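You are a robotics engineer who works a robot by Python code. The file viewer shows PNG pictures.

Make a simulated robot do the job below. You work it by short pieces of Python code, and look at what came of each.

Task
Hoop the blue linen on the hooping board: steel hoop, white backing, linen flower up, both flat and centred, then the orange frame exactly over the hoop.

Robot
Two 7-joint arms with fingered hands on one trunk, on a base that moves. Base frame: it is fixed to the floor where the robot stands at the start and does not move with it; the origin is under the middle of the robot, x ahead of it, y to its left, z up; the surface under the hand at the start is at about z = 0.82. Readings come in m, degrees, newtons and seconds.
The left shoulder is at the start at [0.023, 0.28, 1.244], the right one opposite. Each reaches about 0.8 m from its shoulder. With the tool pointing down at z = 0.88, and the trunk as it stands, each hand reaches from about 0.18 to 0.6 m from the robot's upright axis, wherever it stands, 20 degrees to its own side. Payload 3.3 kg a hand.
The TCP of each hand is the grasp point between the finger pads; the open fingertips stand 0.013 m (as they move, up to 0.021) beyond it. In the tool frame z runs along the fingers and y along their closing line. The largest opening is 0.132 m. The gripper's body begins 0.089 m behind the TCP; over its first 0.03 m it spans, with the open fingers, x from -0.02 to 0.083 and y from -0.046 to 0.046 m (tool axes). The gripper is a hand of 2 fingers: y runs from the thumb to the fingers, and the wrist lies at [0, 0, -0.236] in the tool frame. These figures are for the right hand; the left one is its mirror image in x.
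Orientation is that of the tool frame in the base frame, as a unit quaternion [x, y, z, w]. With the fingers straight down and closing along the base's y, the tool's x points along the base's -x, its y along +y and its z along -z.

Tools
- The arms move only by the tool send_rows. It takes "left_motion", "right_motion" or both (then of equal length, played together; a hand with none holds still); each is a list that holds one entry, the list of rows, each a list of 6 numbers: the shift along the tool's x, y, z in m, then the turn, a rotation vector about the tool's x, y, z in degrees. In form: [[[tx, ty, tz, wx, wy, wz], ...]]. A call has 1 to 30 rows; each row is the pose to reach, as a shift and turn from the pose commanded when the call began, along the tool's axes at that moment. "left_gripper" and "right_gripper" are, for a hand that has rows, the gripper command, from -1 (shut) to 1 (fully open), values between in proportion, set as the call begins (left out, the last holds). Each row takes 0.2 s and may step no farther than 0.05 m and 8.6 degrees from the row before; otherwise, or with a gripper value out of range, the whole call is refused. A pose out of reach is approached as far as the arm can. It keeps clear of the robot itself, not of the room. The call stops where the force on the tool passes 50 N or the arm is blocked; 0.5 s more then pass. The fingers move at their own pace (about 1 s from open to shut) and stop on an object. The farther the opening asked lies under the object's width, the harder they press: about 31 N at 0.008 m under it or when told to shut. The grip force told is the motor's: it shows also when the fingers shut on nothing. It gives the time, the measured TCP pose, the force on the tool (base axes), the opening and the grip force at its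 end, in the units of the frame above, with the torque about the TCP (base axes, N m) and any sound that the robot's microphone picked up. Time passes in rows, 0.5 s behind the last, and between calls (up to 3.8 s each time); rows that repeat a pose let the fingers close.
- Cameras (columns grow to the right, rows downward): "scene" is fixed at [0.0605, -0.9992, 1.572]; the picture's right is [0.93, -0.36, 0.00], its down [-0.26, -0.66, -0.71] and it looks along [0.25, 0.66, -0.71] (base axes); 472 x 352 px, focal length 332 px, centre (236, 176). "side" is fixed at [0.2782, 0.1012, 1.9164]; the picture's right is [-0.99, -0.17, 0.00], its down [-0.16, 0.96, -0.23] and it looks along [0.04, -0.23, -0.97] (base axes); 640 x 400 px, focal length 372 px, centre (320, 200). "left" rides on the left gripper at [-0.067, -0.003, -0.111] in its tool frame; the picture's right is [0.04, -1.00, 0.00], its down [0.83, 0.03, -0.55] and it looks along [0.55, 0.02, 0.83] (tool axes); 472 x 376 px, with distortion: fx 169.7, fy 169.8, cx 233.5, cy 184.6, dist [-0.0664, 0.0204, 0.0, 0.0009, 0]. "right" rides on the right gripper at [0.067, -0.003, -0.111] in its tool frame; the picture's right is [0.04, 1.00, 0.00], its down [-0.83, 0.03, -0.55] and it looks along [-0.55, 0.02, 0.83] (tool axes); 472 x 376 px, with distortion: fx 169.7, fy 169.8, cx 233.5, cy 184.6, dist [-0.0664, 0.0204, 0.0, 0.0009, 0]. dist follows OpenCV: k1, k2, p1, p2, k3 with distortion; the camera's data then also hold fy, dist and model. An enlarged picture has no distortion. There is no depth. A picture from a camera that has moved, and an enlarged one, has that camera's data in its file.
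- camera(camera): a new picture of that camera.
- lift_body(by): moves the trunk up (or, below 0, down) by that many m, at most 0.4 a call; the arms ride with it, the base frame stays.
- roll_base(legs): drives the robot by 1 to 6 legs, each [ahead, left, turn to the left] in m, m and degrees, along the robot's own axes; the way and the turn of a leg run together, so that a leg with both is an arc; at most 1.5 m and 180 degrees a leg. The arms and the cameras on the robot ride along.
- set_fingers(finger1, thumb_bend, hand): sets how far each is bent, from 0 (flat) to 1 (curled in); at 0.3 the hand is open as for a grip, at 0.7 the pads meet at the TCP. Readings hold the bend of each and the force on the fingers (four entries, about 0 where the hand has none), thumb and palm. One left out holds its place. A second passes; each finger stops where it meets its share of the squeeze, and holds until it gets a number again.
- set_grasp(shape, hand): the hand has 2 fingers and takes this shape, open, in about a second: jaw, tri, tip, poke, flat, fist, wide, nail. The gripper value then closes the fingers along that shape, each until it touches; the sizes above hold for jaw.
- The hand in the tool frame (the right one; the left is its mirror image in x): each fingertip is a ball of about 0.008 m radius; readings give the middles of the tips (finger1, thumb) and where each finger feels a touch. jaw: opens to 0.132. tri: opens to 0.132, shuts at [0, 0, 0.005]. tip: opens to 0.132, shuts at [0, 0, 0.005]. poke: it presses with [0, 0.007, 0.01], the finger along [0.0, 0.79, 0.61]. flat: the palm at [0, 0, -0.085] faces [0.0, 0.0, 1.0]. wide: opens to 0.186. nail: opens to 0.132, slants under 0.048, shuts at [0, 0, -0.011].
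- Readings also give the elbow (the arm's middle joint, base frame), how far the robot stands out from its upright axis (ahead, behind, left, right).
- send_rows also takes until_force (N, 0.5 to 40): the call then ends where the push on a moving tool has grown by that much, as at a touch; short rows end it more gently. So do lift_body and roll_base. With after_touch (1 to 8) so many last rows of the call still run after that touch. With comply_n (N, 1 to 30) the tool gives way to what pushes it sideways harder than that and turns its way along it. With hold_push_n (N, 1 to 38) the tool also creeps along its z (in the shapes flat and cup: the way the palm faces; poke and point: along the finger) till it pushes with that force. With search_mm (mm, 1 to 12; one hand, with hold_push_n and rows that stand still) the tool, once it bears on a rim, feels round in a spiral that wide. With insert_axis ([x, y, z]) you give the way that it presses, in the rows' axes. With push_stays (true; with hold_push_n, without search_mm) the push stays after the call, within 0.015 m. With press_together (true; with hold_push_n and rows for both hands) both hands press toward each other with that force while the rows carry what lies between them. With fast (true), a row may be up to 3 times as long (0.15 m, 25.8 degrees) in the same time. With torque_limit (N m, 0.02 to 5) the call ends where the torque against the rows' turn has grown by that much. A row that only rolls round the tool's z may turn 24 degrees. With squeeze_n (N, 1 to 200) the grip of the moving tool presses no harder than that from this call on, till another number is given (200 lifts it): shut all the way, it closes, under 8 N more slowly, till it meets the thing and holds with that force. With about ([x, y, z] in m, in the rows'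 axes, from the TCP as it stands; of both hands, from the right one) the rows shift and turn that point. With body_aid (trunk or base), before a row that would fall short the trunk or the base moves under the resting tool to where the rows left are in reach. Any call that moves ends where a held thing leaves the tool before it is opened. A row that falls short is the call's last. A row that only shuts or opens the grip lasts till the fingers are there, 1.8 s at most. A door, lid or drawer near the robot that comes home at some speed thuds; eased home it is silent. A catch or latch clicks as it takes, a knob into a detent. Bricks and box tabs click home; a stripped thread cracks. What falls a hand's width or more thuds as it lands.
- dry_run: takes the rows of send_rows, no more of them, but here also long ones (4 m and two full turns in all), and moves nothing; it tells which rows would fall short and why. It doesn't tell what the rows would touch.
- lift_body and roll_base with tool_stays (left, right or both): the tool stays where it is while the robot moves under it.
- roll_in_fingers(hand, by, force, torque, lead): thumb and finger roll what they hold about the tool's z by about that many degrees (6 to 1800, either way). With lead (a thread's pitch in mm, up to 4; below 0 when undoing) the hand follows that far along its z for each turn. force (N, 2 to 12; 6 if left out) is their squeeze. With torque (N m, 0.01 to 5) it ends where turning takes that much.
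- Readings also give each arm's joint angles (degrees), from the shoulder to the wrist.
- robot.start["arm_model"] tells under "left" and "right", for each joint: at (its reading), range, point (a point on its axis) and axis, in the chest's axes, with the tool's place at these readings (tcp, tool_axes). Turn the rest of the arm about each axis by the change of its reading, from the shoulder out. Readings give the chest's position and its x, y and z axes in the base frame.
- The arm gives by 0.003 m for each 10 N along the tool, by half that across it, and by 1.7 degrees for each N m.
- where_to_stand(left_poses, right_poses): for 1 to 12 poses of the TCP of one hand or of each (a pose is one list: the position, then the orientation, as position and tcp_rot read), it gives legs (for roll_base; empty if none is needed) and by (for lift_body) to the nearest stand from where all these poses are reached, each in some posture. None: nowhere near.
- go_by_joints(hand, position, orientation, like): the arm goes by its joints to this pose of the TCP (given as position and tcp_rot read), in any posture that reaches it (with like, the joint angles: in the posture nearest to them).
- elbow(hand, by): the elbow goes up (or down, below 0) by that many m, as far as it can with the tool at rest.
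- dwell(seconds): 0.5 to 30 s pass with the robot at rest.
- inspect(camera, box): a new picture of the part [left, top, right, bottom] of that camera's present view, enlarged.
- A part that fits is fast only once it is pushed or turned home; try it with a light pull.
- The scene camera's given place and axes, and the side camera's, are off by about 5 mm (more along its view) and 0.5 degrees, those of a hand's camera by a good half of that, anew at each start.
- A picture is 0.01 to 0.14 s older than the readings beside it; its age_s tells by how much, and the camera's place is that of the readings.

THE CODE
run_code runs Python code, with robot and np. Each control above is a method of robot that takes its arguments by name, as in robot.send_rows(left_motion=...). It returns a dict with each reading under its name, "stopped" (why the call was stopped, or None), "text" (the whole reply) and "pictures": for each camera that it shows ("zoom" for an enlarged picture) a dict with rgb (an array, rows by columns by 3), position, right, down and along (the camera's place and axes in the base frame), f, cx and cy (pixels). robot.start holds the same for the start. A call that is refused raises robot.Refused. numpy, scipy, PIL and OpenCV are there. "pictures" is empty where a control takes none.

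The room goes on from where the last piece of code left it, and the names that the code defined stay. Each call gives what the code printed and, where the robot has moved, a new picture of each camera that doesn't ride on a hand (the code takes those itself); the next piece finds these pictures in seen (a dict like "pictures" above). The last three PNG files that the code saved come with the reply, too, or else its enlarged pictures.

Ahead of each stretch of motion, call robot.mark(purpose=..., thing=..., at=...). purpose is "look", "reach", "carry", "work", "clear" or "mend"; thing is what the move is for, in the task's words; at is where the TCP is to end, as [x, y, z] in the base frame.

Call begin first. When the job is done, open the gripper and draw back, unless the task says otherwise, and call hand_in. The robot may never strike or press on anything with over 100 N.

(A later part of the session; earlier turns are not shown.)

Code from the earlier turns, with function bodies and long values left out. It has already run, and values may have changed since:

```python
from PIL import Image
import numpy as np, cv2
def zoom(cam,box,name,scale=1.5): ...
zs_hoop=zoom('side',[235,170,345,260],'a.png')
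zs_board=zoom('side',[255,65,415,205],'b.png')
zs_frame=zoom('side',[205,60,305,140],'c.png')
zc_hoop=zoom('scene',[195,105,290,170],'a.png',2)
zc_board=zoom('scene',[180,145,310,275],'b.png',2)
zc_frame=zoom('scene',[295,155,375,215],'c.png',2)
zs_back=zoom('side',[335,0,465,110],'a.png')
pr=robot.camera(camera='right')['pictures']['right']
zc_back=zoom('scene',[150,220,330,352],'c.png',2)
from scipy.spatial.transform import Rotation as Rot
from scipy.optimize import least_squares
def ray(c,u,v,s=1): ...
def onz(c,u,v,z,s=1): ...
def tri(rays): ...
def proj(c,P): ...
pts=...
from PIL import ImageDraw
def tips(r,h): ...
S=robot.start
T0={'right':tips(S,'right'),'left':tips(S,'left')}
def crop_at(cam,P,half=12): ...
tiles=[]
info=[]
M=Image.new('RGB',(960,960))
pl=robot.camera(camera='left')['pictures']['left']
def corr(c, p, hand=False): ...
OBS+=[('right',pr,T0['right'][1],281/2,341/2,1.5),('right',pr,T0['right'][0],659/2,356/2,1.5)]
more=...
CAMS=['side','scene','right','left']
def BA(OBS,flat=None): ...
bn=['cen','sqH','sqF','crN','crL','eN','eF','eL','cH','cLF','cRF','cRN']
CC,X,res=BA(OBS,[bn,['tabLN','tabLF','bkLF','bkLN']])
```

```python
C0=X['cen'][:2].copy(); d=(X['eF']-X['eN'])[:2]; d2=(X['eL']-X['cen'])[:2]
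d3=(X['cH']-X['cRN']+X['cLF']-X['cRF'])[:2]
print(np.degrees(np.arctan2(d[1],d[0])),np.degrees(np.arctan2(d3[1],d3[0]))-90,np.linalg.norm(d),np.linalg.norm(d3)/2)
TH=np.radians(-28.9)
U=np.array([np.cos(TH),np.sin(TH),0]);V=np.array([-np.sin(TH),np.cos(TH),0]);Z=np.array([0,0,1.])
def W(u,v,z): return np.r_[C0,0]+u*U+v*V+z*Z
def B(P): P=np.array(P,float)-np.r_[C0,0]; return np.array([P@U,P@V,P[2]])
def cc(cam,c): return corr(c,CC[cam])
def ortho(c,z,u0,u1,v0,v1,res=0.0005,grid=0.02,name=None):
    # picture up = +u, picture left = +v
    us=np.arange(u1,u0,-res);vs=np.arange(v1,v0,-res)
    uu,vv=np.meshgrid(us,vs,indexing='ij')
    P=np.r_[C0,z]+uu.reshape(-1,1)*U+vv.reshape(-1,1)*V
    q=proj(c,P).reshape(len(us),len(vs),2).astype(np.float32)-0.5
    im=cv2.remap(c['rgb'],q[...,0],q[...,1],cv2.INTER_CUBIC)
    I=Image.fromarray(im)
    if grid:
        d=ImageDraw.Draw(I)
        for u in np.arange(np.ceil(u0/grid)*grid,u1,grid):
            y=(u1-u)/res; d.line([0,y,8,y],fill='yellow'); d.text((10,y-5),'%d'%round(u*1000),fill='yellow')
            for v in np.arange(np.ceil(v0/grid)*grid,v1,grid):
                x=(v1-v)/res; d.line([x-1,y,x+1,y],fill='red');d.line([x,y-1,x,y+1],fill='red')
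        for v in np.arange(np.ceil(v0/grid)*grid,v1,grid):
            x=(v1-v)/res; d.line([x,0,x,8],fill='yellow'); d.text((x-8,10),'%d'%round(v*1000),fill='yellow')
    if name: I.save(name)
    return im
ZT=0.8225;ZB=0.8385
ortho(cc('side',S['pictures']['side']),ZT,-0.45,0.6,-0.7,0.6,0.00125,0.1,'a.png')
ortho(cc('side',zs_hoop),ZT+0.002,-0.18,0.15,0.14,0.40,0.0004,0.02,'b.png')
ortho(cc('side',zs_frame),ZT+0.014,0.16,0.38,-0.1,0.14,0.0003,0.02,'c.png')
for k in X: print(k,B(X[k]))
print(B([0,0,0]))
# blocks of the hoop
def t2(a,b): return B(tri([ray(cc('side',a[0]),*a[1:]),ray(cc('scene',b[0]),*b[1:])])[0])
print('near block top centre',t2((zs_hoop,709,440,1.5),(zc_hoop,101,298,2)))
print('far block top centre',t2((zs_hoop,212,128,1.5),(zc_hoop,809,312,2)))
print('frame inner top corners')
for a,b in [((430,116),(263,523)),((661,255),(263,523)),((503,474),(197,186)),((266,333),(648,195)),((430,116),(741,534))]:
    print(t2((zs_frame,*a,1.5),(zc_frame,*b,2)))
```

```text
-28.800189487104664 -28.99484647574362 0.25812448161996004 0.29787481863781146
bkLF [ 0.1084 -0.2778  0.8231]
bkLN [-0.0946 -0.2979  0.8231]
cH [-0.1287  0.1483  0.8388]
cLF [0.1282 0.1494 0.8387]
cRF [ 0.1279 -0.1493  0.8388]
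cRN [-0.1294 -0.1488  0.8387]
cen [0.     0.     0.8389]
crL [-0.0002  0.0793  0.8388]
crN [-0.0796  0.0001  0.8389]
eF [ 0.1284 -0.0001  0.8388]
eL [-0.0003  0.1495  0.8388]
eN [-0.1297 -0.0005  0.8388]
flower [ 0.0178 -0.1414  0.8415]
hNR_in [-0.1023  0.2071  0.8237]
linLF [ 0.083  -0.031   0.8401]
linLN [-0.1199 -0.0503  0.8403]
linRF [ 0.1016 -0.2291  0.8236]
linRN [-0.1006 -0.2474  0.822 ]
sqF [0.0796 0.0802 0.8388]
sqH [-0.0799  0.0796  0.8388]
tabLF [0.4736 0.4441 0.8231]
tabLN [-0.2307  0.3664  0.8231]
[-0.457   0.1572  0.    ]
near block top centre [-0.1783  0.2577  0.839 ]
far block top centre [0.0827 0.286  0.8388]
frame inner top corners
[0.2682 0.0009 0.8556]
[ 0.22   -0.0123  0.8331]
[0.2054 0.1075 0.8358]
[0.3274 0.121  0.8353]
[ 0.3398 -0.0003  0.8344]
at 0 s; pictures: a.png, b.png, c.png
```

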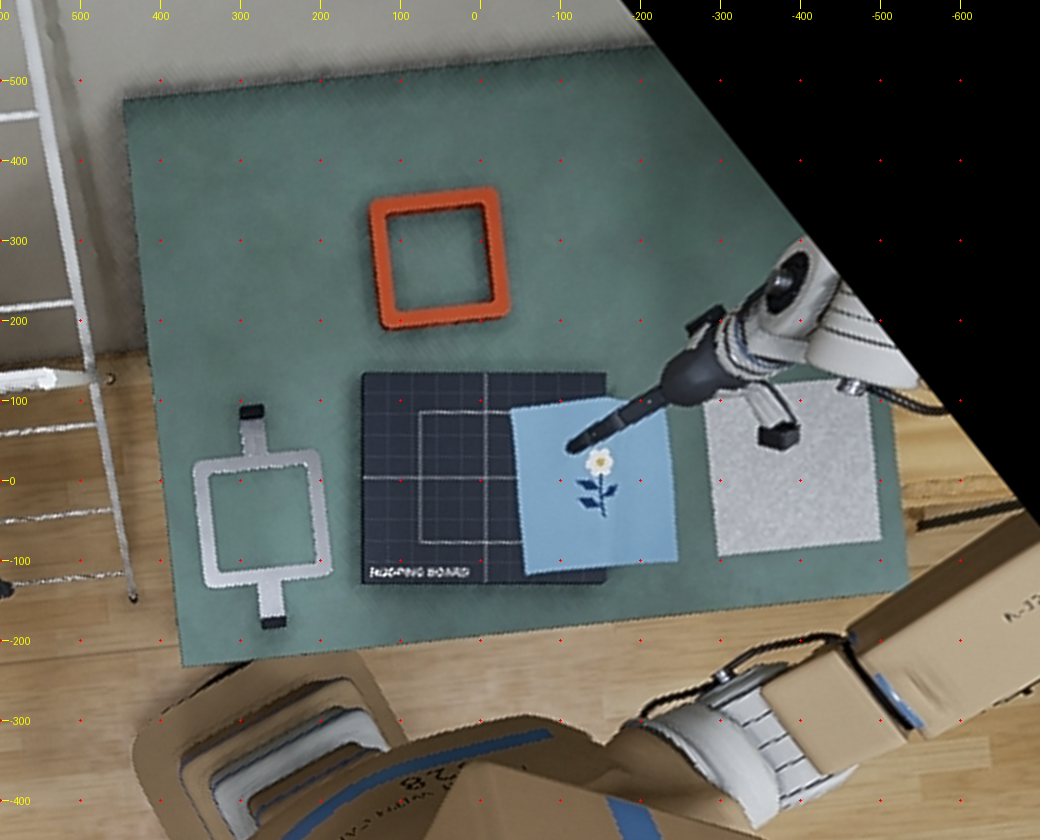

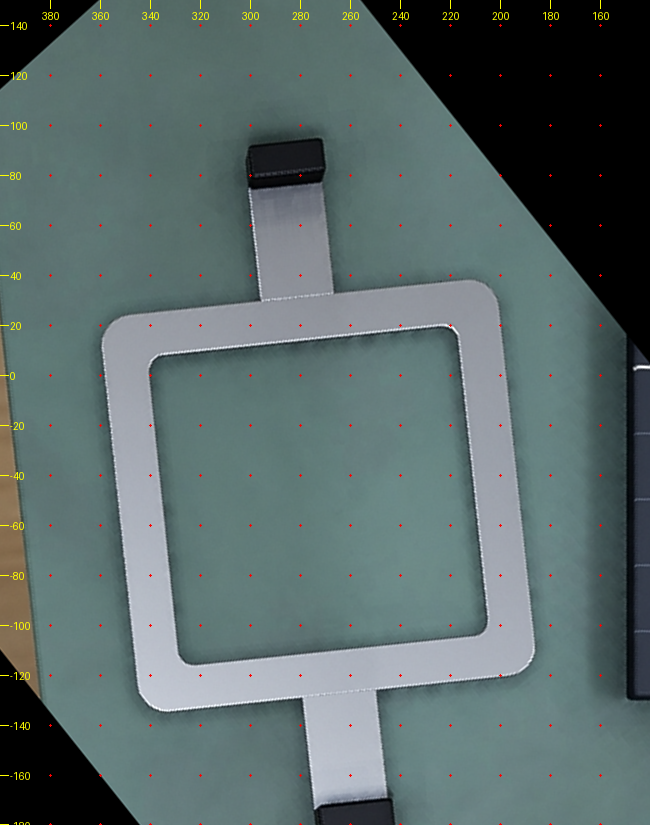

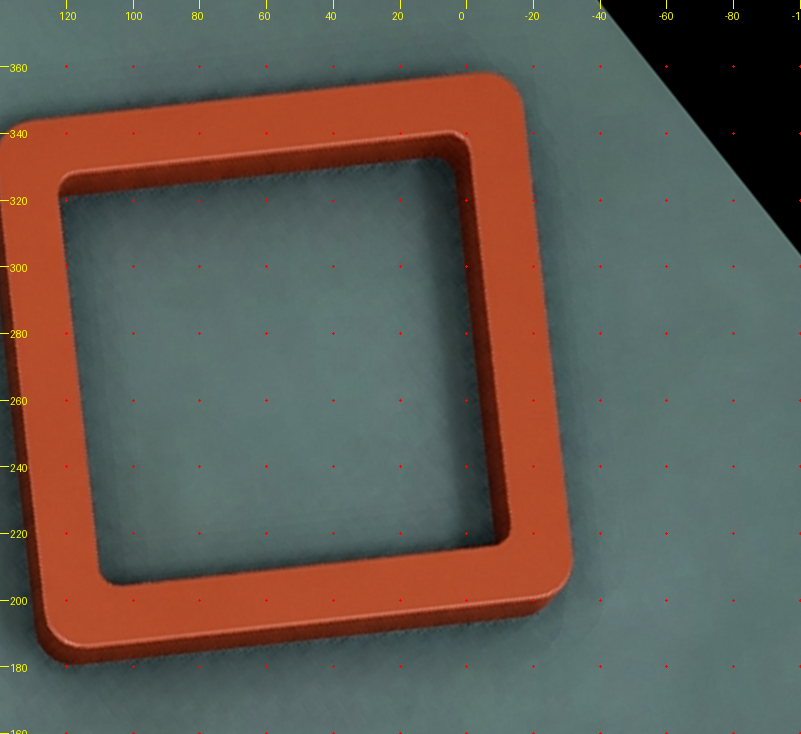

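```python
zl=zoom('left',[215,0,400,190],'a.png',2)
zb=zoom('side',[300,180,460,350],'b.png',1.5)
zz=zoom('scene',[60,110,220,330],'c.png',2)
for u,v in [(552,187),(720,250),(700,272),(535,155),(322,60)]:
    print((u,v),[ (z,onz(pl,u,v,z,2)[:2], B(onz(pl,u,v,z,2))[:2]) for z in (0,0.2)])
for u,v in [(480,255),(650,270),(490,398)]:
    print('base',(u,v),[ (z,onz(pl,u,v,z,2)[:2]) for z in (0.05,0.2)])
```

```text
(552, 187) [(0, array([0.4145, 0.0288]), array([-0.1081,  0.3827])), (0.2, array([0.4332, 0.073 ]), array([-0.113 ,  0.4305]))]
(720, 250) [(0, array([ 0.2139, -0.5517]), array([-0.0031, -0.2224])), (0.2, array([ 0.2682, -0.4045]), array([-0.0267, -0.0673]))]
(700, 272) [(0, array([ 0.1404, -0.5072]), array([-0.089, -0.219])), (0.2, array([ 0.2078, -0.3679]), array([-0.0973, -0.0645]))]
(535, 155) [(0, array([0.4997, 0.0846]), array([-0.0604,  0.4727])), (0.2, array([0.5033, 0.1188]), array([-0.0738,  0.5045]))]
(322, 60) [(0, array([0.7386, 0.6421]), array([-0.1206,  1.0763])), (0.2, array([0.6999, 0.5774]), array([-0.1233,  1.001 ]))]
base (480, 255) [(0.05, array([0.2333, 0.2494])), (0.2, array([0.2732, 0.2533]))]
base (650, 270) [(0.05, array([ 0.1679, -0.3021])), (0.2, array([ 0.217 , -0.2214]))]
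base (490, 398) [(0.05, array([-0.337 ,  0.2208])), (0.2, array([-0.2176,  0.2287]))]
at 0 s; pictures: a.png, b.png, c.png
```

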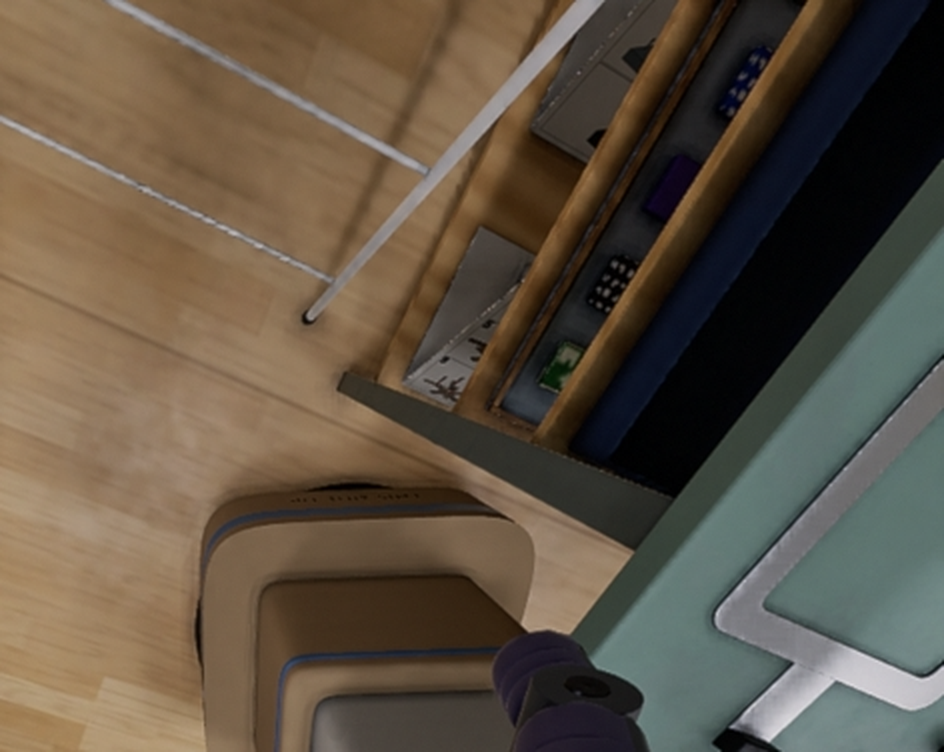

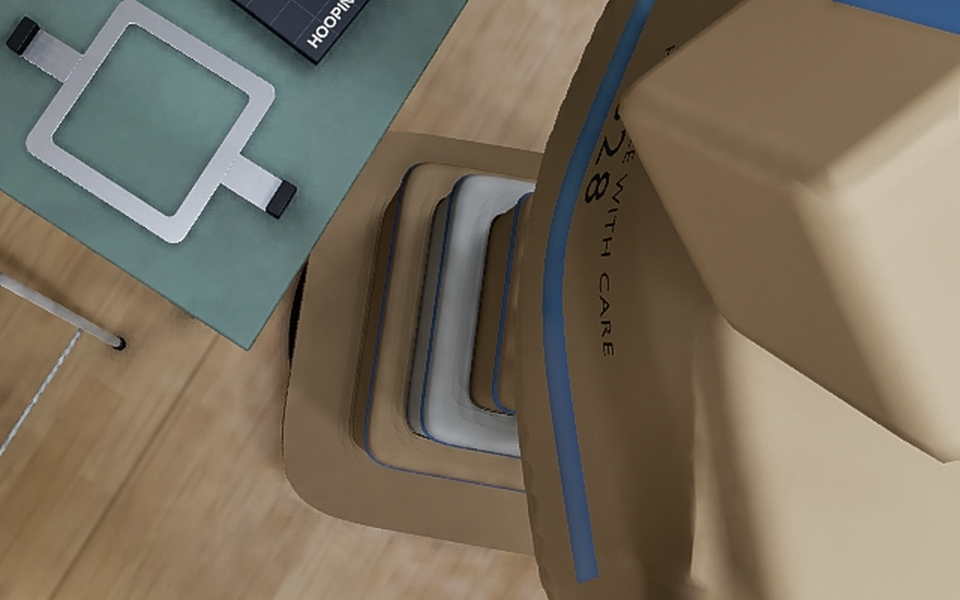

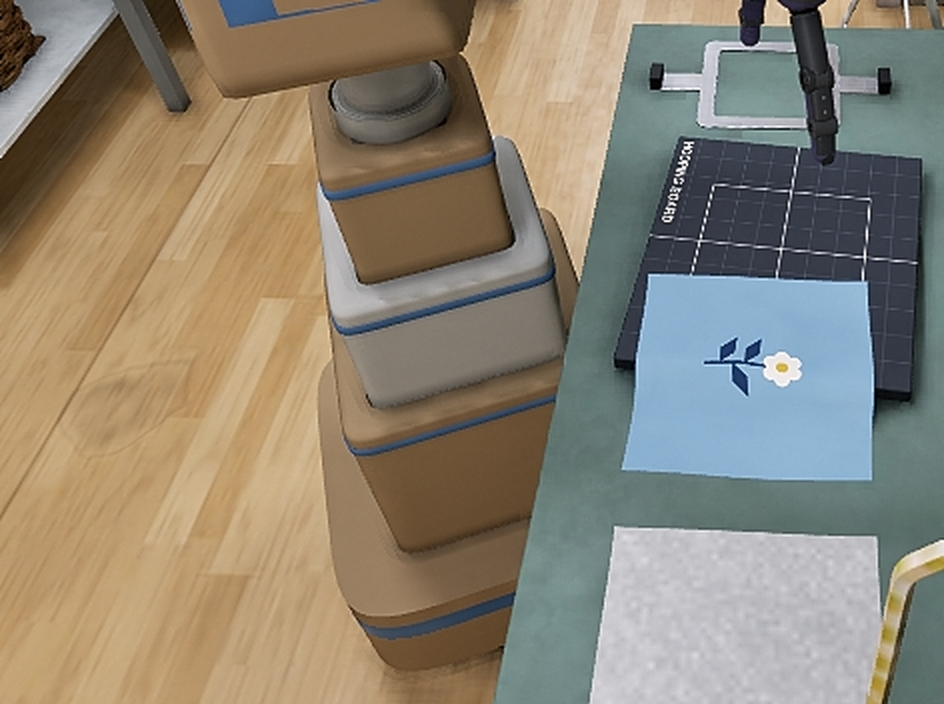

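```python
AM=S['arm_model']
def fk(h,q,full=False):
    m=AM[h];R=np.eye(3);t=np.zeros(3);pts_=[]
    for i in range(7):
        p=np.array(m['point'][i]);a=np.array(m['axis'][i]);a=a/np.linalg.norm(a)
        pts_.append(R@p+t)
        Ri=Rot.from_rotvec(a*np.radians(q[i]-m['at'][i])).as_matrix()
        t=t+R@(p-Ri@p);R=R@Ri
    P=R@np.array(m['tcp'])+t;Rt=R@np.array(m['tool_axes']).T
    return (P,Rt,pts_) if full else (P,Rt)
def ik(h,P,Rm,q0=None,w=1e-4):
    m=AM[h];lo,hi=np.array(m['range']).T;q0=np.array(m['at'] if q0 is None else q0,float)
    def f(q):
        p,r=fk(h,q);return np.r_[p-P,0.3*Rot.from_matrix(r@Rm.T).as_rotvec(),w*np.radians(q-q0)]
    s=least_squares(f,np.clip(q0,lo+3.1,hi-3.1),bounds=(lo+3,hi-3),x_scale=30,max_nfev=60)
    return s.x,np.linalg.norm(s.fun[:6])
rng=np.random.default_rng(0)
for h in ['right']:
    m=AM[h]; best=0
    sh=np.array(m['point'][1])
    lo,hi=np.array(m['range']).T
    ds=[]
    for e in [2,10,20,30,45,60,90,120,144]:
        dd=[]
        for k in range(200):
            q=rng.uniform(lo,hi);q[3]=e;P,Rt,pp=fk(h,q,True);dd.append(np.linalg.norm(P-0.236*Rt[:,2]-pp[1]))
        print(e,min(dd),max(dd))
def Rtool(yaw,lat=0,fwd=0):
    # yaw: heading (deg, base) of 'ahead'; closing line along it, y toward the robot; lat>0 puts the wrist to the left; fwd>0 points the fingers ahead
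    a=np.radians(yaw);u=np.array([np.cos(a),np.sin(a),0]);v=np.array([-np.sin(a),np.cos(a),0])
    R0=np.stack([-v,-u,-Z],1)
    return Rot.from_rotvec(-v*np.radians(fwd)).as_matrix()@Rot.from_rotvec(-u*np.radians(lat)).as_matrix()@R0
print(Rtool(0,20,0),Rtool(0,0,20))
def pose(P,Rm): return [float(x) for x in P]+[float(x) for x in Rot.from_matrix(Rm).as_quat()]
for u in [-0.08,0.10,0.14,0.172]:
  for lat in (15,30):
    r=robot.where_to_stand(left_poses=[pose(W(u,-0.17+0.065,0.83),Rtool(-28.9,lat))],right_poses=[pose(W(u,-0.17-0.065,0.83),Rtool(-28.9,-lat))])
    print(u,lat,r['text'])
```

```text
2 0.5025877623105496 0.5612446334083689
10 0.5057166680974406 0.5630424505985397
20 0.5042359489767367 0.5616561355888736
30 0.5002218916748429 0.555921563914224
45 0.48694450279906065 0.5394568923475024
60 0.4662887171960422 0.5138095914092232
90 0.40270763130674264 0.43660624825479355
120 0.31484825813764555 0.33004230015047653
144 0.22766211781234896 0.2339703289880652
[[ 0.     -1.      0.    ]
 [-0.9397  0.     -0.342 ]
 [ 0.342   0.     -0.9397]] [[ 0.     -0.9397  0.342 ]
 [-1.      0.      0.    ]
 [ 0.     -0.342  -0.9397]]
-0.08 15 legs: [[-0.075, -0.3, 0.0], [0.0, 0.0, -15.0]]
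by: 0.0
-0.08 30 legs: [[0.0, -0.15, 0.0], [0.0, 0.0, -30.0]]
by: 0.0
0.1 15 legs: [[-0.075, -0.3, 0.0], [0.0, 0.0, -30.0]]
by: -0.2
0.1 30 legs: [[-0.075, -0.3, 0.0], [0.0, 0.0, -30.0]]
by: -0.2
0.14 15 legs: [[-0.075, -0.3, 0.0], [0.0, 0.0, -30.0]]
by: -0.2
0.14 30 legs: [[-0.075, -0.3, 0.0], [0.0, 0.0, -30.0]]
by: -0.3
0.172 15 legs: None
by: None
0.172 30 legs: [[-0.075, -0.3, 0.0], [0.0, 0.0, -30.0]]
by: -0.3
at 0 s; pictures: scene, side
```

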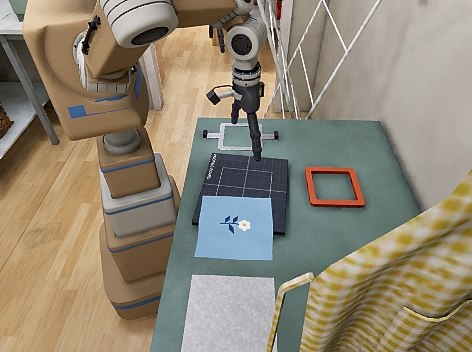

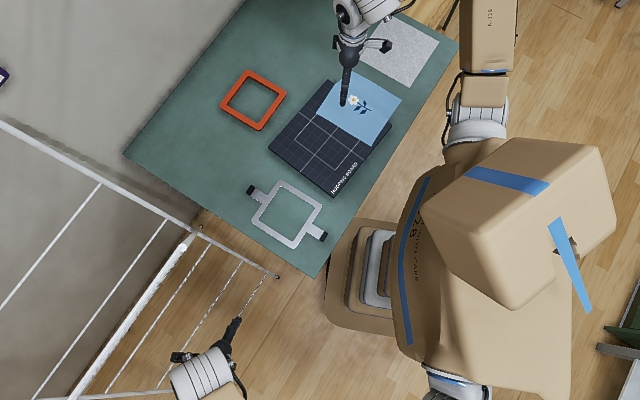

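```python
from scipy.spatial.transform import Slerp
from scipy.interpolate import PchipInterpolator
HS=('left','right')
last=S
CMD={h:(np.array(S[h+'_position'],float),Rot.from_quat(S[h+'_tcp_rot']).as_matrix()) for h in HS}
def meas(h,r=None):
    r=r or last; return np.array(r[h+'_position'],float),Rot.from_quat(r[h+'_tcp_rot']).as_matrix()
def ang(A,B_): return np.degrees(np.linalg.norm(Rot.from_matrix(A.T@B_).as_rotvec()))
def torows(h,poses):
    P0,R0=CMD[h]
    return [[[float(x) for x in np.r_[R0.T@(P-P0),np.degrees(Rot.from_matrix(R0.T@R).as_rotvec())]] for P,R in poses]]
def ease(n):
    t=np.arange(1,n+1)/n
    if n<=3: return t
    a=0.25 # trapezoid
    s=np.where(t<a,t*t/(2*a),np.where(t>1-a,(1-a)-(1-t)**2/(2*a),t-a/2))/(1-a)
    return s
def spline(h,wps,n,ts=None,start=None):
    wps=[start or CMD[h]]+list(wps)
    if ts is None:
        d=[max(np.linalg.norm(b[0]-a[0])/0.05,ang(a[1],b[1])/8.6,1e-3) for a,b in zip(wps[:-1],wps[1:])]
        ts=np.r_[0,np.cumsum(d)]/sum(d)
    else: ts=np.r_[0,ts]
    s=np.clip(ease(n),0,1)
    P=PchipInterpolator(ts,np.array([w[0] for w in wps]))(s)
    R=Slerp(ts,Rot.from_matrix([w[1] for w in wps]))(np.clip(s,0,ts[-1])).as_matrix()
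    return list(zip(P,R))
def chk(h,poses):
    pp=[CMD[h]]+list(poses)
    return max(np.linalg.norm(b[0]-a[0]) for a,b in zip(pp[:-1],pp[1:])),max(ang(a[1],b[1]) for a,b in zip(pp[:-1],pp[1:]))
def dry(**pl):
    print({h:np.round(chk(h,p),3) for h,p in pl.items()})
    r=robot.dry_run(**{h+'_motion':torows(h,p) for h,p in pl.items()}); print(r['text']); return r
def show(r,hs=HS):
    print('t',r['clock'],'stopped:',r['stopped'])
    for h in hs:
        P,R=meas(h,r)
        print(' ',h,'uvz',B(P),'err',np.round((P-CMD[h][0])*1000,1),'%.1fdeg'%ang(R,CMD[h][1]),'F',r[h+'_contact_force'],'T',r[h+'_ft_torque'],'w',r[h+'_gripper_width'],'gf',r[h+'_finger_force'],'ff',r[h+'_finger forces'])
        print('     tips',np.round([B(t) for t in tips(r,h)],4).tolist(),'tool',r[h+'_fingertips'],'q',r[h+'_joint angles'],'elbow',B(r[h+'_elbow']))
def go(left=None,right=None,**kw):
    global last
    pl={h:p for h,p in (('left',left),('right',right)) if p is not None}
    r=robot.send_rows(**{h+'_motion':torows(h,p) for h,p in pl.items()},**kw); last=r
    for h,p in pl.items():
        CMD[h]=p[-1] if (r['stopped'] is None and 'hold_push_n' not in kw) else meas(h,r)
    show(r,list(pl))
    extra=[l for l in r['text'].split('\n') if not l.startswith(('left_','right_','clock','trunk','robot x','stands','chest'))]
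    print('  ',extra)
    return r
def G(w): return float(np.clip(w/0.066-1,-1,1))
def mark(p,t,at): robot.mark(purpose=p,thing=t,at=[round(float(x),4) for x in at])
YB=-28.9
R1=Rtool(YB+5.5)
p1=spline('right',[(W(0.055,-0.13,0.95),R1),(W(0.060,-0.133,0.875),R1)],12)
dry(right=p1)
p2=spline('right',[(W(0.06,-0.133,0.875),R1),(W(0.315,-0.165,0.85),Rtool(YB-3,0,33))],26)
dry(right=p2)
```

```text
{'right': array([0.038, 8.838])}
every row is in reach
right fingertips at the last pose, as now bent (base frame): [[0.243, -0.474, 0.871], [0.379, -0.533, 0.871]]
{'right': array([0.038, 5.693])}
right hand would fall short: row 21, 22, 23, 24, 25, 26 (row 21: joint 1 at its end (1 is at the shoulder); short by 0.012 m and 1.0 degrees; another posture of the arm reaches the last pose; with body_aid the robot looks for a place from which the rows are in reach)
right fingertips at the last pose, as now bent (base frame): [[0.469, -0.624, 0.807], [0.574, -0.689, 0.887]]
at 0 s; pictures: scene, side
```

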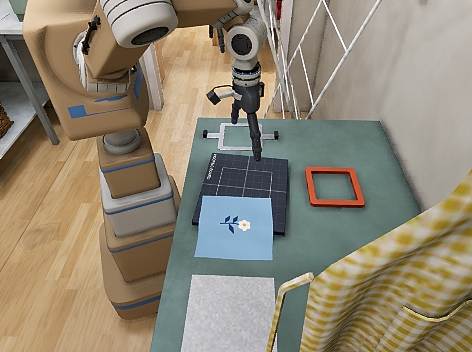

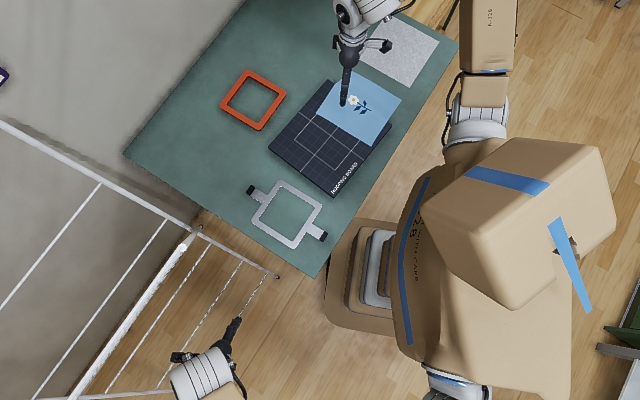

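```python
def chest(u=None,v=None,hd=None,dz=0):
    if u is None: return np.array(last['chest position'],float),np.array(last['chest axes'],float).T
    Rz=Rot.from_euler('z',hd,degrees=True).as_matrix()
    return W(u,v,1.2441+dz)+Rz@np.array([0.01,0.0027,0]),Rz@np.array(S['chest axes']).T
def ikb(h,P,Rm,ch,q0=None,w=1e-4):
    q,e=ik(h,ch[1].T@(P-ch[0]),ch[1].T@Rm,q0,w)
    return q,e,ch[0]+ch[1]@fk(h,q,True)[2][3]
def sols(h,P,Rm,ch,n=40):
    lo,hi=np.array(AM[h]['range']).T;out=[]
    for k in range(n):
        q,e,el=ikb(h,P,Rm,ch,rng.uniform(lo,hi),1e-5)
        if e<1e-3 and all(np.abs(q-o[0]).max()>15 for o in out): out.append((q,el))
    out.sort(key=lambda o:o[1][2])
    for q,el in out: print('  ',np.round(q).astype(int),'margin',int(np.minimum(q-lo,hi-q).min()),'elbow chest',np.round(ch[1].T@(el-ch[0]),2))
    return out
ch0=chest()
print('pinch');o=sols('right',W(0.06,-0.133,0.86),R1,ch0)
print('park');o=sols('right',W(0.315,-0.165,0.85),Rtool(YB-3,0,33),ch0)
ch1=chest(-0.385,-0.17,YB)
print('lay right');o=sols('right',W(-0.07,-0.065,0.86),Rtool(YB,-25),ch1)
print('backing left');o=sols('left',W(-0.06,-0.33,0.845),Rtool(YB+5.5,25),ch1)
```

```text
pinch
   [ 83   0 100  93  81  -8  20] margin 3 elbow chest [ 0.3  -0.31 -0.04]
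   [ 72  74 -85  94 -77  -6 -47] margin 6 elbow chest [ 0.12 -0.55 -0.03]
   [  86   74 -104   95  -72   -3  -45] margin 11 elbow chest [ 0.12 -0.55 -0.01]
   [ 96   4 117  97  62   2  13] margin 21 elbow chest [ 0.3  -0.32  0.02]
   [ 107   71 -132   97  -62    2  -42] margin 14 elbow chest [ 0.13 -0.55  0.02]
   [-63 114  31  99 -54   5 -38] margin 3 elbow chest [ 0.14 -0.54  0.04]
   [-54 126   5 101 -33  11 -29] margin 12 elbow chest [ 0.17 -0.51  0.08]
   [-56 144 -16 102  -5  14 -17] margin 3 elbow chest [ 0.22 -0.46  0.11]
park
   [ 41  23  36  49   4 -61 165] margin 7 elbow chest [ 0.21 -0.41 -0.18]
   [  37   34   19   46  -25  -56 -155] margin 16 elbow chest [ 0.18 -0.45 -0.17]
   [ 50  17  49  46  27 -55 132] margin 39 elbow chest [ 0.24 -0.39 -0.16]
   [  39   40    7   43  -34  -49 -138] margin 33 elbow chest [ 0.18 -0.47 -0.15]
   [  44   47  -15   39  -42  -38 -119] margin 36 elbow chest [ 0.18 -0.49 -0.13]
   [  52   51  -38   37  -44  -27 -103] margin 35 elbow chest [ 0.18 -0.49 -0.1 ]
   [ 66  54 -79  39 -41 -10 -78] margin 37 elbow chest [ 0.19 -0.5  -0.07]
   [ 77  21 111  39  42 -12  61] margin 36 elbow chest [ 0.27 -0.41 -0.06]
   [ 83  24 127  42  37  -4  46] margin 20 elbow chest [ 0.27 -0.42 -0.05]
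   [  78   54 -114   44  -32    1  -57] margin 33 elbow chest [ 0.2  -0.5  -0.05]
   [ 88  28 144  45  28   3  29] margin 3 elbow chest [ 0.26 -0.43 -0.03]
   [  87   50 -139   47  -22    6  -40] margin 8 elbow chest [ 0.21 -0.49 -0.03]
lay right
   [ 54  -8 -63  76 -81 -36 -27] margin 3 elbow chest [ 0.25 -0.21 -0.16]
   [ 66  -5 -83  80 -68 -21 -16] margin 15 elbow chest [ 0.28 -0.23 -0.11]
   [  88   -9 -114   86  -41   -3    4] margin 14 elbow chest [ 0.3  -0.21 -0.02]
backing left
   [ 53 -20 -64  56 -69 -40 -36] margin 3 elbow chest [ 0.24  0.16 -0.15]
   [ 65 -19 -84  59 -62 -22 -20] margin 4 elbow chest [ 0.26  0.16 -0.11]
   [ 74 -19 -99  63 -54 -10  -7] margin 3 elbow chest [ 0.27  0.16 -0.08]
at 0 s; pictures: none, as the robot has not moved
```

```python
Pa=W(0.060,-0.133,0.925)
for q0 in ([100,72,-122,96,-66,0,-43],[80,74,-95,95,-72,-3,-45],[100,55,-120,96,-66,0,-43],[100,35,-115,96,-66,0,-43]):
    qa,e,el=ikb('right',Pa,R1,ch0,q0); print(np.round(qa),e,el)
qs=np.array(S['right_joint angles'])
qa,e,el=ikb('right',Pa,R1,ch0,[100,72,-122,96,-66,0,-43])
for t in np.linspace(0,1,11):
    P,Rm,pp=fk('right',qs+(qa-qs)*t,True); print(round(t,1),B(ch0[0]+ch0[1]@P),(ch0[1]@Rm)[:,2],B(ch0[0]+ch0[1]@pp[3]))
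print('left near block');o=sols('left',W(-0.1783,0.2577,0.845),Rtool(YB+96),ch0)
print('right far block');o=sols('right',W(0.0827,0.286,0.845),Rtool(YB+96,-15),ch0)
```

```text
[ 110.   75. -117.  101.  -80.    3.  -42.] 1.872593388877652e-08 [ 0.1209 -0.5548  1.2643]
[ 107.   75. -114.  100.  -81.    3.  -42.] 1.1394860347068915e-07 [ 0.1207 -0.5551  1.2617]
[ 114.   74. -123.  101.  -78.    4.  -41.] 1.3366611683538141e-06 [ 0.1216 -0.5541  1.2702]
[ 111.   75. -119.  101.  -80.    3.  -42.] 3.481214737734158e-06 [ 0.1211 -0.5546  1.2662]
0.0 [ 0.0032 -0.067   1.091 ] [ 0.0036  0.0006 -1.    ] [-0.1336 -0.2295  1.4291]
0.1 [ 0.0191 -0.1135  1.0899] [ 0.0759  0.0226 -0.9968] [-0.1582 -0.268   1.4133]
0.2 [ 0.024  -0.1495  1.0752] [ 0.1266  0.0605 -0.9901] [-0.1765 -0.2993  1.3875]
0.3 [ 0.0226 -0.1705  1.0494] [ 0.1571  0.1112 -0.9813] [-0.1866 -0.322   1.3552]
0.4 [ 0.019  -0.1756  1.0174] [ 0.1677  0.1677 -0.9714] [-0.1874 -0.3352  1.3206]
0.5 [ 0.0158 -0.1674  0.9848] [ 0.1588  0.2191 -0.9627] [-0.1793 -0.3389  1.2883]
0.6 [ 0.0144 -0.1512  0.9561] [ 0.1323  0.2525 -0.9585] [-0.1638 -0.3342  1.2622]
0.7 [ 0.0164 -0.1338  0.9342] [ 0.0937  0.2551 -0.9623] [-0.1432 -0.3227  1.2455]
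0.8 [ 0.0235 -0.1219  0.9206] [ 0.0522  0.2164 -0.9749] [-0.1207 -0.3066  1.2401]
0.9 [ 0.0377 -0.1205  0.9168] [ 0.0183  0.1309 -0.9912] [-0.0996 -0.2882  1.2466]
1.0 [ 0.06  -0.133  0.925] [-0.  0. -1.] [-0.083  -0.27    1.2643]
left near block
right far block
at 0 s; pictures: none, as the robot has not moved
```

```python
def best(h,P,Rm,ch,q0=None,prnt=True):
    m=AM[h];lo,hi=np.array(m['range']).T;mid=(lo+hi)/2
    Pc=ch[1].T@(P-ch[0]);Rc=ch[1].T@Rm;bst=None
    for qq in ([q0] if q0 is not None else [[85,20,-105,75,-45,0,0],[85,20,-105,75,-45,0,-90],[85,20,-105,75,-45,0,90]]):
        def f(q):
            p,r=fk(h,q);return np.r_[p-Pc,0.3*Rot.from_matrix(r@Rc.T).as_rotvec(),3e-4*np.exp(-np.minimum(q-lo,hi-q)/10)]
        s=least_squares(f,np.clip(qq,lo+1.1,hi-1.1),bounds=(lo+1,hi-1),x_scale=30,max_nfev=80)
        if bst is None or s.cost<bst.cost: bst=s
    q=bst.x;e=np.linalg.norm(bst.fun[:6]);el=fk(h,q,True)[2][3]
    return '%s e=%.0fmm m=%d el=%s'%(np.round(q).astype(int),e*1000,np.minimum(q-lo,hi-q).min(),np.round(el,2))
for (u,v,hd) in [(-0.457,0.157,0),(-0.45,0.157,-12),(-0.44,0.157,-23),(-0.44,0.22,-23)]:
    ch=chest(u,v,hd);print(u,v,hd)
    for lat in (-15,0,15):
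        print('  L near',lat,best('left',W(-0.1783,0.2577,0.845),Rtool(YB+96,lat),ch))
    for lat in (15,30,40):
        print('  R far',lat,best('right',W(0.0827,0.286,0.845),Rtool(YB+96,lat),ch))
```

```text
-0.457 0.157 0
  L near -15 [  80  -22 -101   56  -83    7   56] e=32mm m=1 el=[ 0.27  0.15 -0.05]
  L near 0 [  79  -22 -100   68  -81   -8   67] e=0mm m=1 el=[ 0.27  0.15 -0.05]
  L near 15 [  83  -19 -108   90  -74  -23   86] e=0mm m=3 el=[ 0.28  0.16 -0.04]
  R far 15 [  87   -4 -120   46  -62    2 -102] e=0mm m=19 el=[ 0.3  -0.23 -0.03]
  R far 30 [ 37   1 -46  74  18 -87 138] e=0mm m=24 el=[ 0.21 -0.27 -0.22]
  R far 40 [ 39   6 -64  77  31 -84 141] e=0mm m=29 el=[ 0.21 -0.28 -0.22]
-0.45 0.157 -12
  L near -15 [  89  -16 -117   71  -68   22   77] e=0mm m=6 el=[ 0.29  0.18 -0.01]
  L near 0 [  91  -12 -114   92  -66   -1   92] e=0mm m=11 el=[ 0.3   0.2  -0.01]
  L near 15 [  90  -14 -116  105  -70  -21  108] e=0mm m=8 el=[ 0.29  0.19 -0.01]
  R far 15 [ 59 -20 -29  27 -18 -74 152] e=0mm m=3 el=[ 0.26 -0.17 -0.11]
  R far 30 [ 45 -12 -49  55  -1 -78 150] e=0mm m=11 el=[ 0.23 -0.2  -0.18]
  R far 40 [ 44  -8 -64  60  15 -75 148] e=0mm m=14 el=[ 0.22 -0.21 -0.2 ]
-0.44 0.157 -23
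  L near -15 [  92   -2 -118   93  -60   15   95] e=0mm m=21 el=[0.31 0.25 0.  ]
  L near 0 [  95   -4 -119  108  -61   -5  109] e=0mm m=19 el=[0.3  0.24 0.01]
  L near 15 [  94  -12 -121  117  -69  -23  128] e=0mm m=11 el=[0.3  0.2  0.01]
  R far 15 [ 56 -22 -38  34 -32 -70 164] e=43mm m=1 el=[ 0.25 -0.15 -0.13]
  R far 30 [ 54 -22 -57  38 -20 -66 168] e=13mm m=1 el=[ 0.24 -0.15 -0.14]
  R far 40 [ 51 -22 -69  40  -5 -64 165] e=0mm m=1 el=[ 0.23 -0.15 -0.15]
-0.44 0.22 -23
  L near -15 [  89  -13 -114   80  -65   17   94] e=0mm m=10 el=[ 0.29  0.19 -0.02]
  L near 0 [  90  -13 -113   95  -68   -3  108] e=0mm m=9 el=[ 0.29  0.19 -0.01]
  L near 15 [  89  -20 -115  104  -76  -20  125] e=0mm m=2 el=[ 0.28  0.16 -0.02]
  R far 15 [ 58 -22 -32  28 -25 -73 152] e=2mm m=1 el=[ 0.25 -0.16 -0.12]
  R far 30 [ 44 -13 -50  58  -9 -76 150] e=0mm m=10 el=[ 0.22 -0.19 -0.19]
  R far 40 [ 42  -8 -65  65   8 -72 147] e=0mm m=14 el=[ 0.22 -0.21 -0.2 ]
at 0 s; pictures: none, as the robot has not moved
```

```python
mark('reach','blue linen',W(0.060,-0.133,0.858))
r=robot.go_by_joints(hand='right',position=[float(x) for x in Pa],orientation=[float(x) for x in Rot.from_matrix(R1).as_quat()],like=[110,75,-117,101,-80,3,-42])
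last=r;CMD['right']=(Pa,R1);show(r,['right'])
if r['stopped'] is None and np.linalg.norm(meas('right')[0]-Pa)<0.004:
    r=go(right=spline('right',[(W(0.060,-0.133,0.872),R1)],4),right_gripper=G(0.040))
pr1=robot.camera(camera='right')['pictures']['right']
Image.fromarray(pr1['rgb']).resize((944,752),Image.LANCZOS).save('a.png')
```

```text
t 4.1 stopped: None
  right uvz [ 0.0608 -0.1327  0.9242] err [ 0.9 -0.2 -0.8] 0.0deg F [-0.8, 0.7, 0.9] T [0.02, 0.0, 0.01] w 0.1319 gf 0.2 ff [0.0, 0.0, 0.1, 0.0, 0.0, 0.0]
     tips [[-0.0123, -0.1394, 0.9197], [0.1342, -0.1261, 0.9193]] tool [[-0.0004, 0.0734, 0.0045], [0.0004, -0.0737, 0.0049]] q [105.0, 76.5, -110.3, 101.9, -82.8, 1.7, -41.8] elbow [-0.0881 -0.2755  1.2577]
t 5.5 stopped: None
  right uvz [ 0.06   -0.1342  0.8712] err [-0.6 -1.1 -0.8] 0.1deg F [0.3, 0.1, 0.1] T [-0.02, 0.0, 0.02] w 0.0639 gf 0.1 ff [0.0, 0.1, 0.0, 0.0, 0.0, 0.1]
     tips [[0.0269, -0.1374, 0.866], [0.1038, -0.13, 0.8663]] tool [[0.0, 0.0332, 0.0052], [-0.0001, -0.044, 0.0049]] q [96.1, 74.9, -112.7, 98.8, -72.2, -1.4, -43.2] elbow [-0.0804 -0.2704  1.2425]
   ["right joints allow a turn about the tool's z of: [210.0, -130.0]"]
at 6 s; pictures: scene, side, a.png
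```

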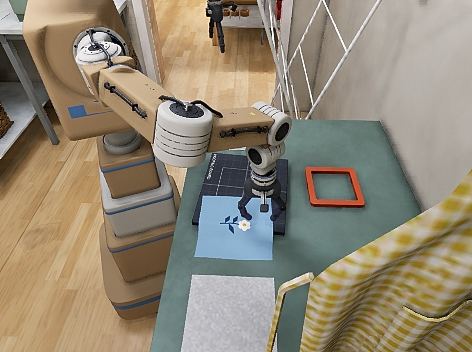

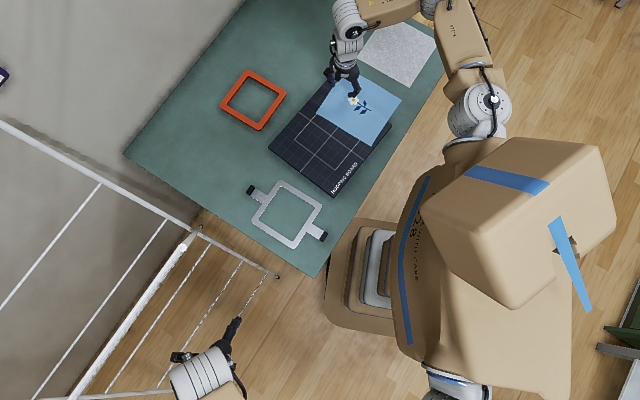

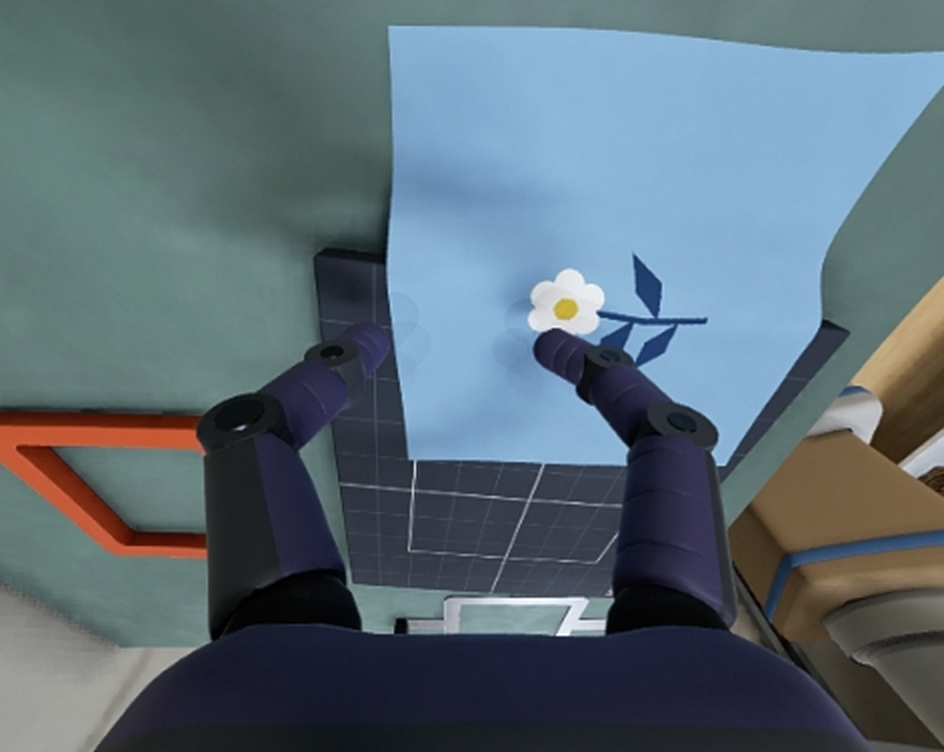

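```python
r=robot.camera(camera='right');print(r['text']);print(r.keys())
Image.fromarray(r['pictures']['right']['rgb']).resize((944,752),Image.LANCZOS).save('a.png')
print(robot.dry_run(right_motion=[[[0,0,0,0,0,0]]])['text'])
print(last['text'])
```

```text
taken
dict_keys(['stopped', 'text', 'taken', 'pictures'])
every row is in reach
right fingertips at the last pose, as now bent (base frame): [[0.286, -0.492, 0.866], [0.343, -0.517, 0.867]]
clock: 5.5
left_position: [0.4548, 0.2792, 1.0172]
left_tcp_rot: [0.0, 1.0, 0.001, -0.001]
left_contact_force: [-0.5, -0.3, 0.3]
left_ft_torque: [0.0, 0.0, 0.0]
left_gripper_width: 0.1318
left_finger_force: 0.0
left_shape: jaw
left_bend: [0.3, 0.3]
left_finger forces: [0.1, 0.0, 0.0, 0.0, 0.0, 0.0]
left_fingertips: [[-0.0001, 0.0739, 0.0045], [0.0001, -0.075, 0.006]]
left_joint angles: [117.3, 26.3, -120.4, 82.5, -75.4, 25.6, -126.8]
left_elbow: [0.2718, 0.3868, 1.3564]
right_position: [0.3117, -0.505, 0.8712]
right_tcp_rot: [-0.549, 0.836, 0.0, -0.001]
right_contact_force: [0.3, 0.1, 0.1]
right_ft_torque: [-0.02, 0.0, 0.02]
right_gripper_width: 0.0639
right_finger_force: 0.1
right_shape: jaw
right_bend: [0.54, 0.47]
right_finger forces: [0.0, 0.1, 0.0, 0.0, 0.0, 0.1]
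right_fingertips: [[0.0, 0.0332, 0.0052], [-0.0001, -0.044, 0.0049]]
right_joint angles: [96.1, 74.9, -112.7, 98.8, -72.2, -1.4, -43.2]
right_elbow: [0.123, -0.5563, 1.2425]
right joints allow a turn about the tool's z of: [210.0, -130.0]
trunk travel left (down, up): [-0.525, 0.236]
robot x, y, heading: [-0.003, -0.0033, -0.1]
stands out: [0.545, 0.28, 0.461, 0.619]
chest position: [0.0088, -0.0014, 1.2432]
chest axes: [[0.9998, 0.0, -0.0181], [0.0, 1.0, 0.0012], [0.0181, -0.0012, 0.9998]]
at 6 s; pictures: scene, side, a.png
```

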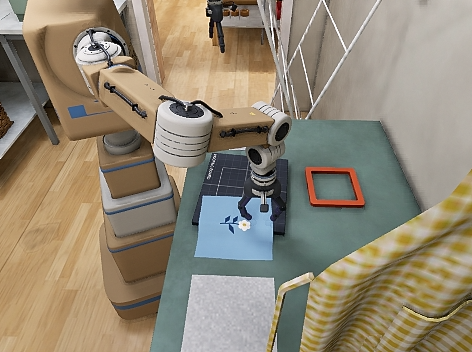

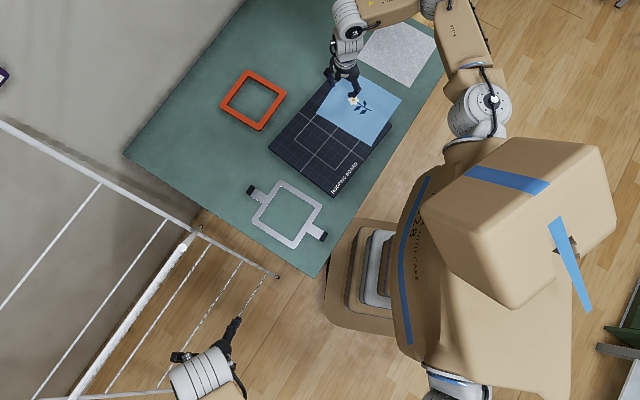

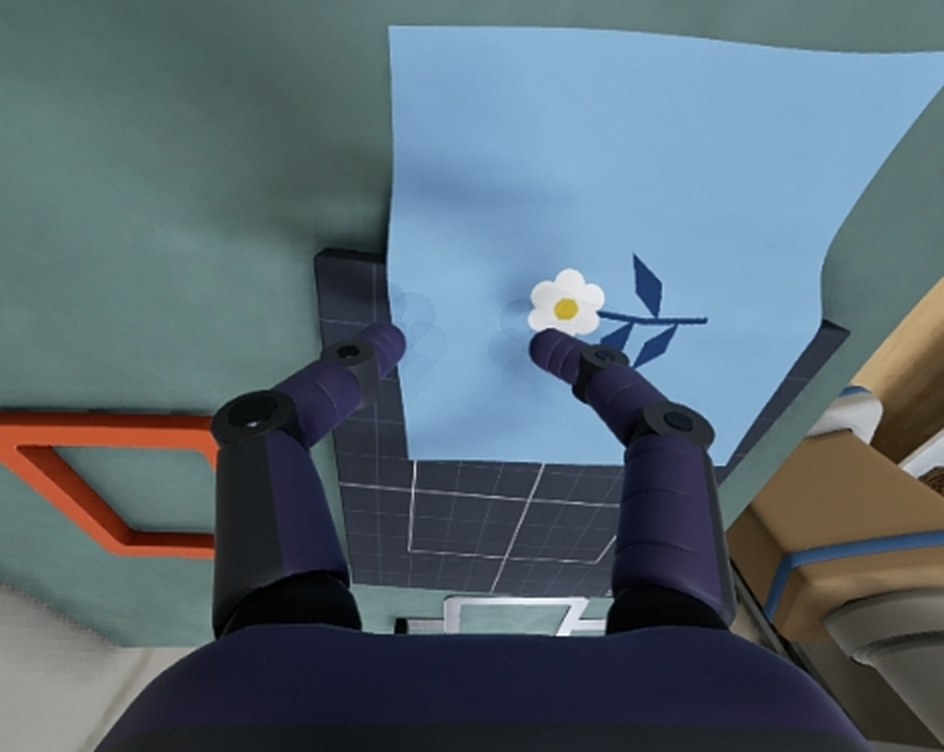

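```python
pr1=r['pictures']['right'];c=cc('right',pr1)
for p in [(387,270),(392,320),(403,400),(409,459),(716,465),(566,309)]: print(p,B(onz(c,*p,0.840,2)))
for p in [(315,256),(524,507),(411,550),(413,487),(602,560)]: print('board',p,B(onz(c,*p,ZB,2)))
ortho(c,ZB,-0.15,0.15,-0.2,0.16,0.0004,0.02,'a.png');
```

```text
(387, 270) [ 0.0993 -0.1479  0.84  ]
(392, 320) [ 0.0966 -0.1247  0.84  ]
(403, 400) [ 0.0898 -0.0778  0.84  ]
(409, 459) [ 0.0846 -0.0311  0.84  ]
(716, 465) [-0.1132 -0.0501  0.84  ]
(566, 309) [ 0.0185 -0.1412  0.84  ]
board (315, 256) [ 0.1302 -0.1496  0.8385]
board (524, 507) [0.0013 0.0105 0.8385]
board (411, 550) [0.0787 0.0817 0.8385]
board (413, 487) [ 0.0809 -0.0017  0.8385]
board (602, 560) [-0.0846  0.0786  0.8385]
at 6 s; pictures: a.png
```

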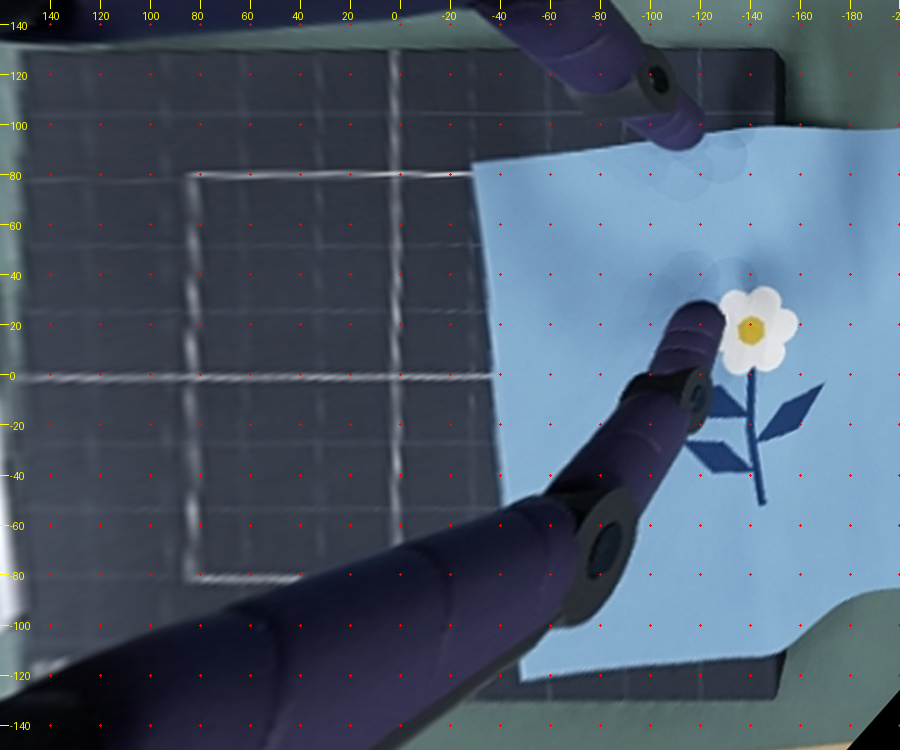

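```python
r=go(right=[(W(0.056,-0.133,0.864),R1),(W(0.054,-0.133,0.857),R1),(W(0.054,-0.133,0.853),R1),(W(0.054,-0.133,0.850),R1),(W(0.054,-0.133,0.847),R1),(W(0.054,-0.133,0.844),R1)],until_force=3)
mark('work','blue linen',CMD['right'][0])
r=go(right=[CMD['right']]*8,right_gripper=-1,hold_push_n=4,squeeze_n=15)
def hc(h,name='a.png'):
    p=robot.camera(camera=h)['pictures'][h]
    if name: Image.fromarray(p['rgb']).resize((944,752),Image.LANCZOS).save(name)
    return p
p=hc('right')
```

```text
t 7.7 stopped: stopped in row 5 (right hand): the force on the tool changed by as much as was asked; the commanded pose now lies on the row's line, as far along as the tool got
  right uvz [ 0.0549 -0.133   0.8538] err [0. 0. 0.] 0.0deg F [0.8, 0.7, 0.2] T [-0.02, 0.06, -0.01] w 0.0407 gf 0.2 ff [0.0, 0.0, 0.0, 0.1, 0.0, 0.0]
     tips [[0.027, -0.1361, 0.8486], [0.0823, -0.1299, 0.8493]] tool [[0.0004, 0.0281, 0.0052], [-0.0005, -0.0275, 0.0045]] q [92.7, 74.6, -113.4, 98.7, -68.3, -2.7, -43.2] elbow [-0.0778 -0.2675  1.236 ]
   ["right joints allow a turn about the tool's z of: [210.0, -130.0]", "stopped in row 5 (right hand): the force on the tool changed by as much as was asked; the commanded pose now lies on the row's line, as far along as the tool got"]
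t 10.2 stopped: None
  right uvz [ 0.0551 -0.1329  0.8541] err [0. 0. 0.] 0.0deg F [0.3, -0.4, 2.1] T [-0.03, -0.04, -0.01] w 0.0 gf 15.1 ff [0.1, 0.0, 0.0, 0.0, 0.0, 0.0]
     tips [[0.0461, -0.1335, 0.8489], [0.0611, -0.1315, 0.8486]] tool [[-0.0003, 0.009, 0.0052], [-0.0008, -0.0061, 0.0055]] q [92.6, 74.6, -113.3, 98.7, -68.4, -2.8, -43.2] elbow [-0.0778 -0.2675  1.236 ]
   ["right joints allow a turn about the tool's z of: [210.0, -130.0]"]
at 10 s; pictures: scene, side, a.png
```

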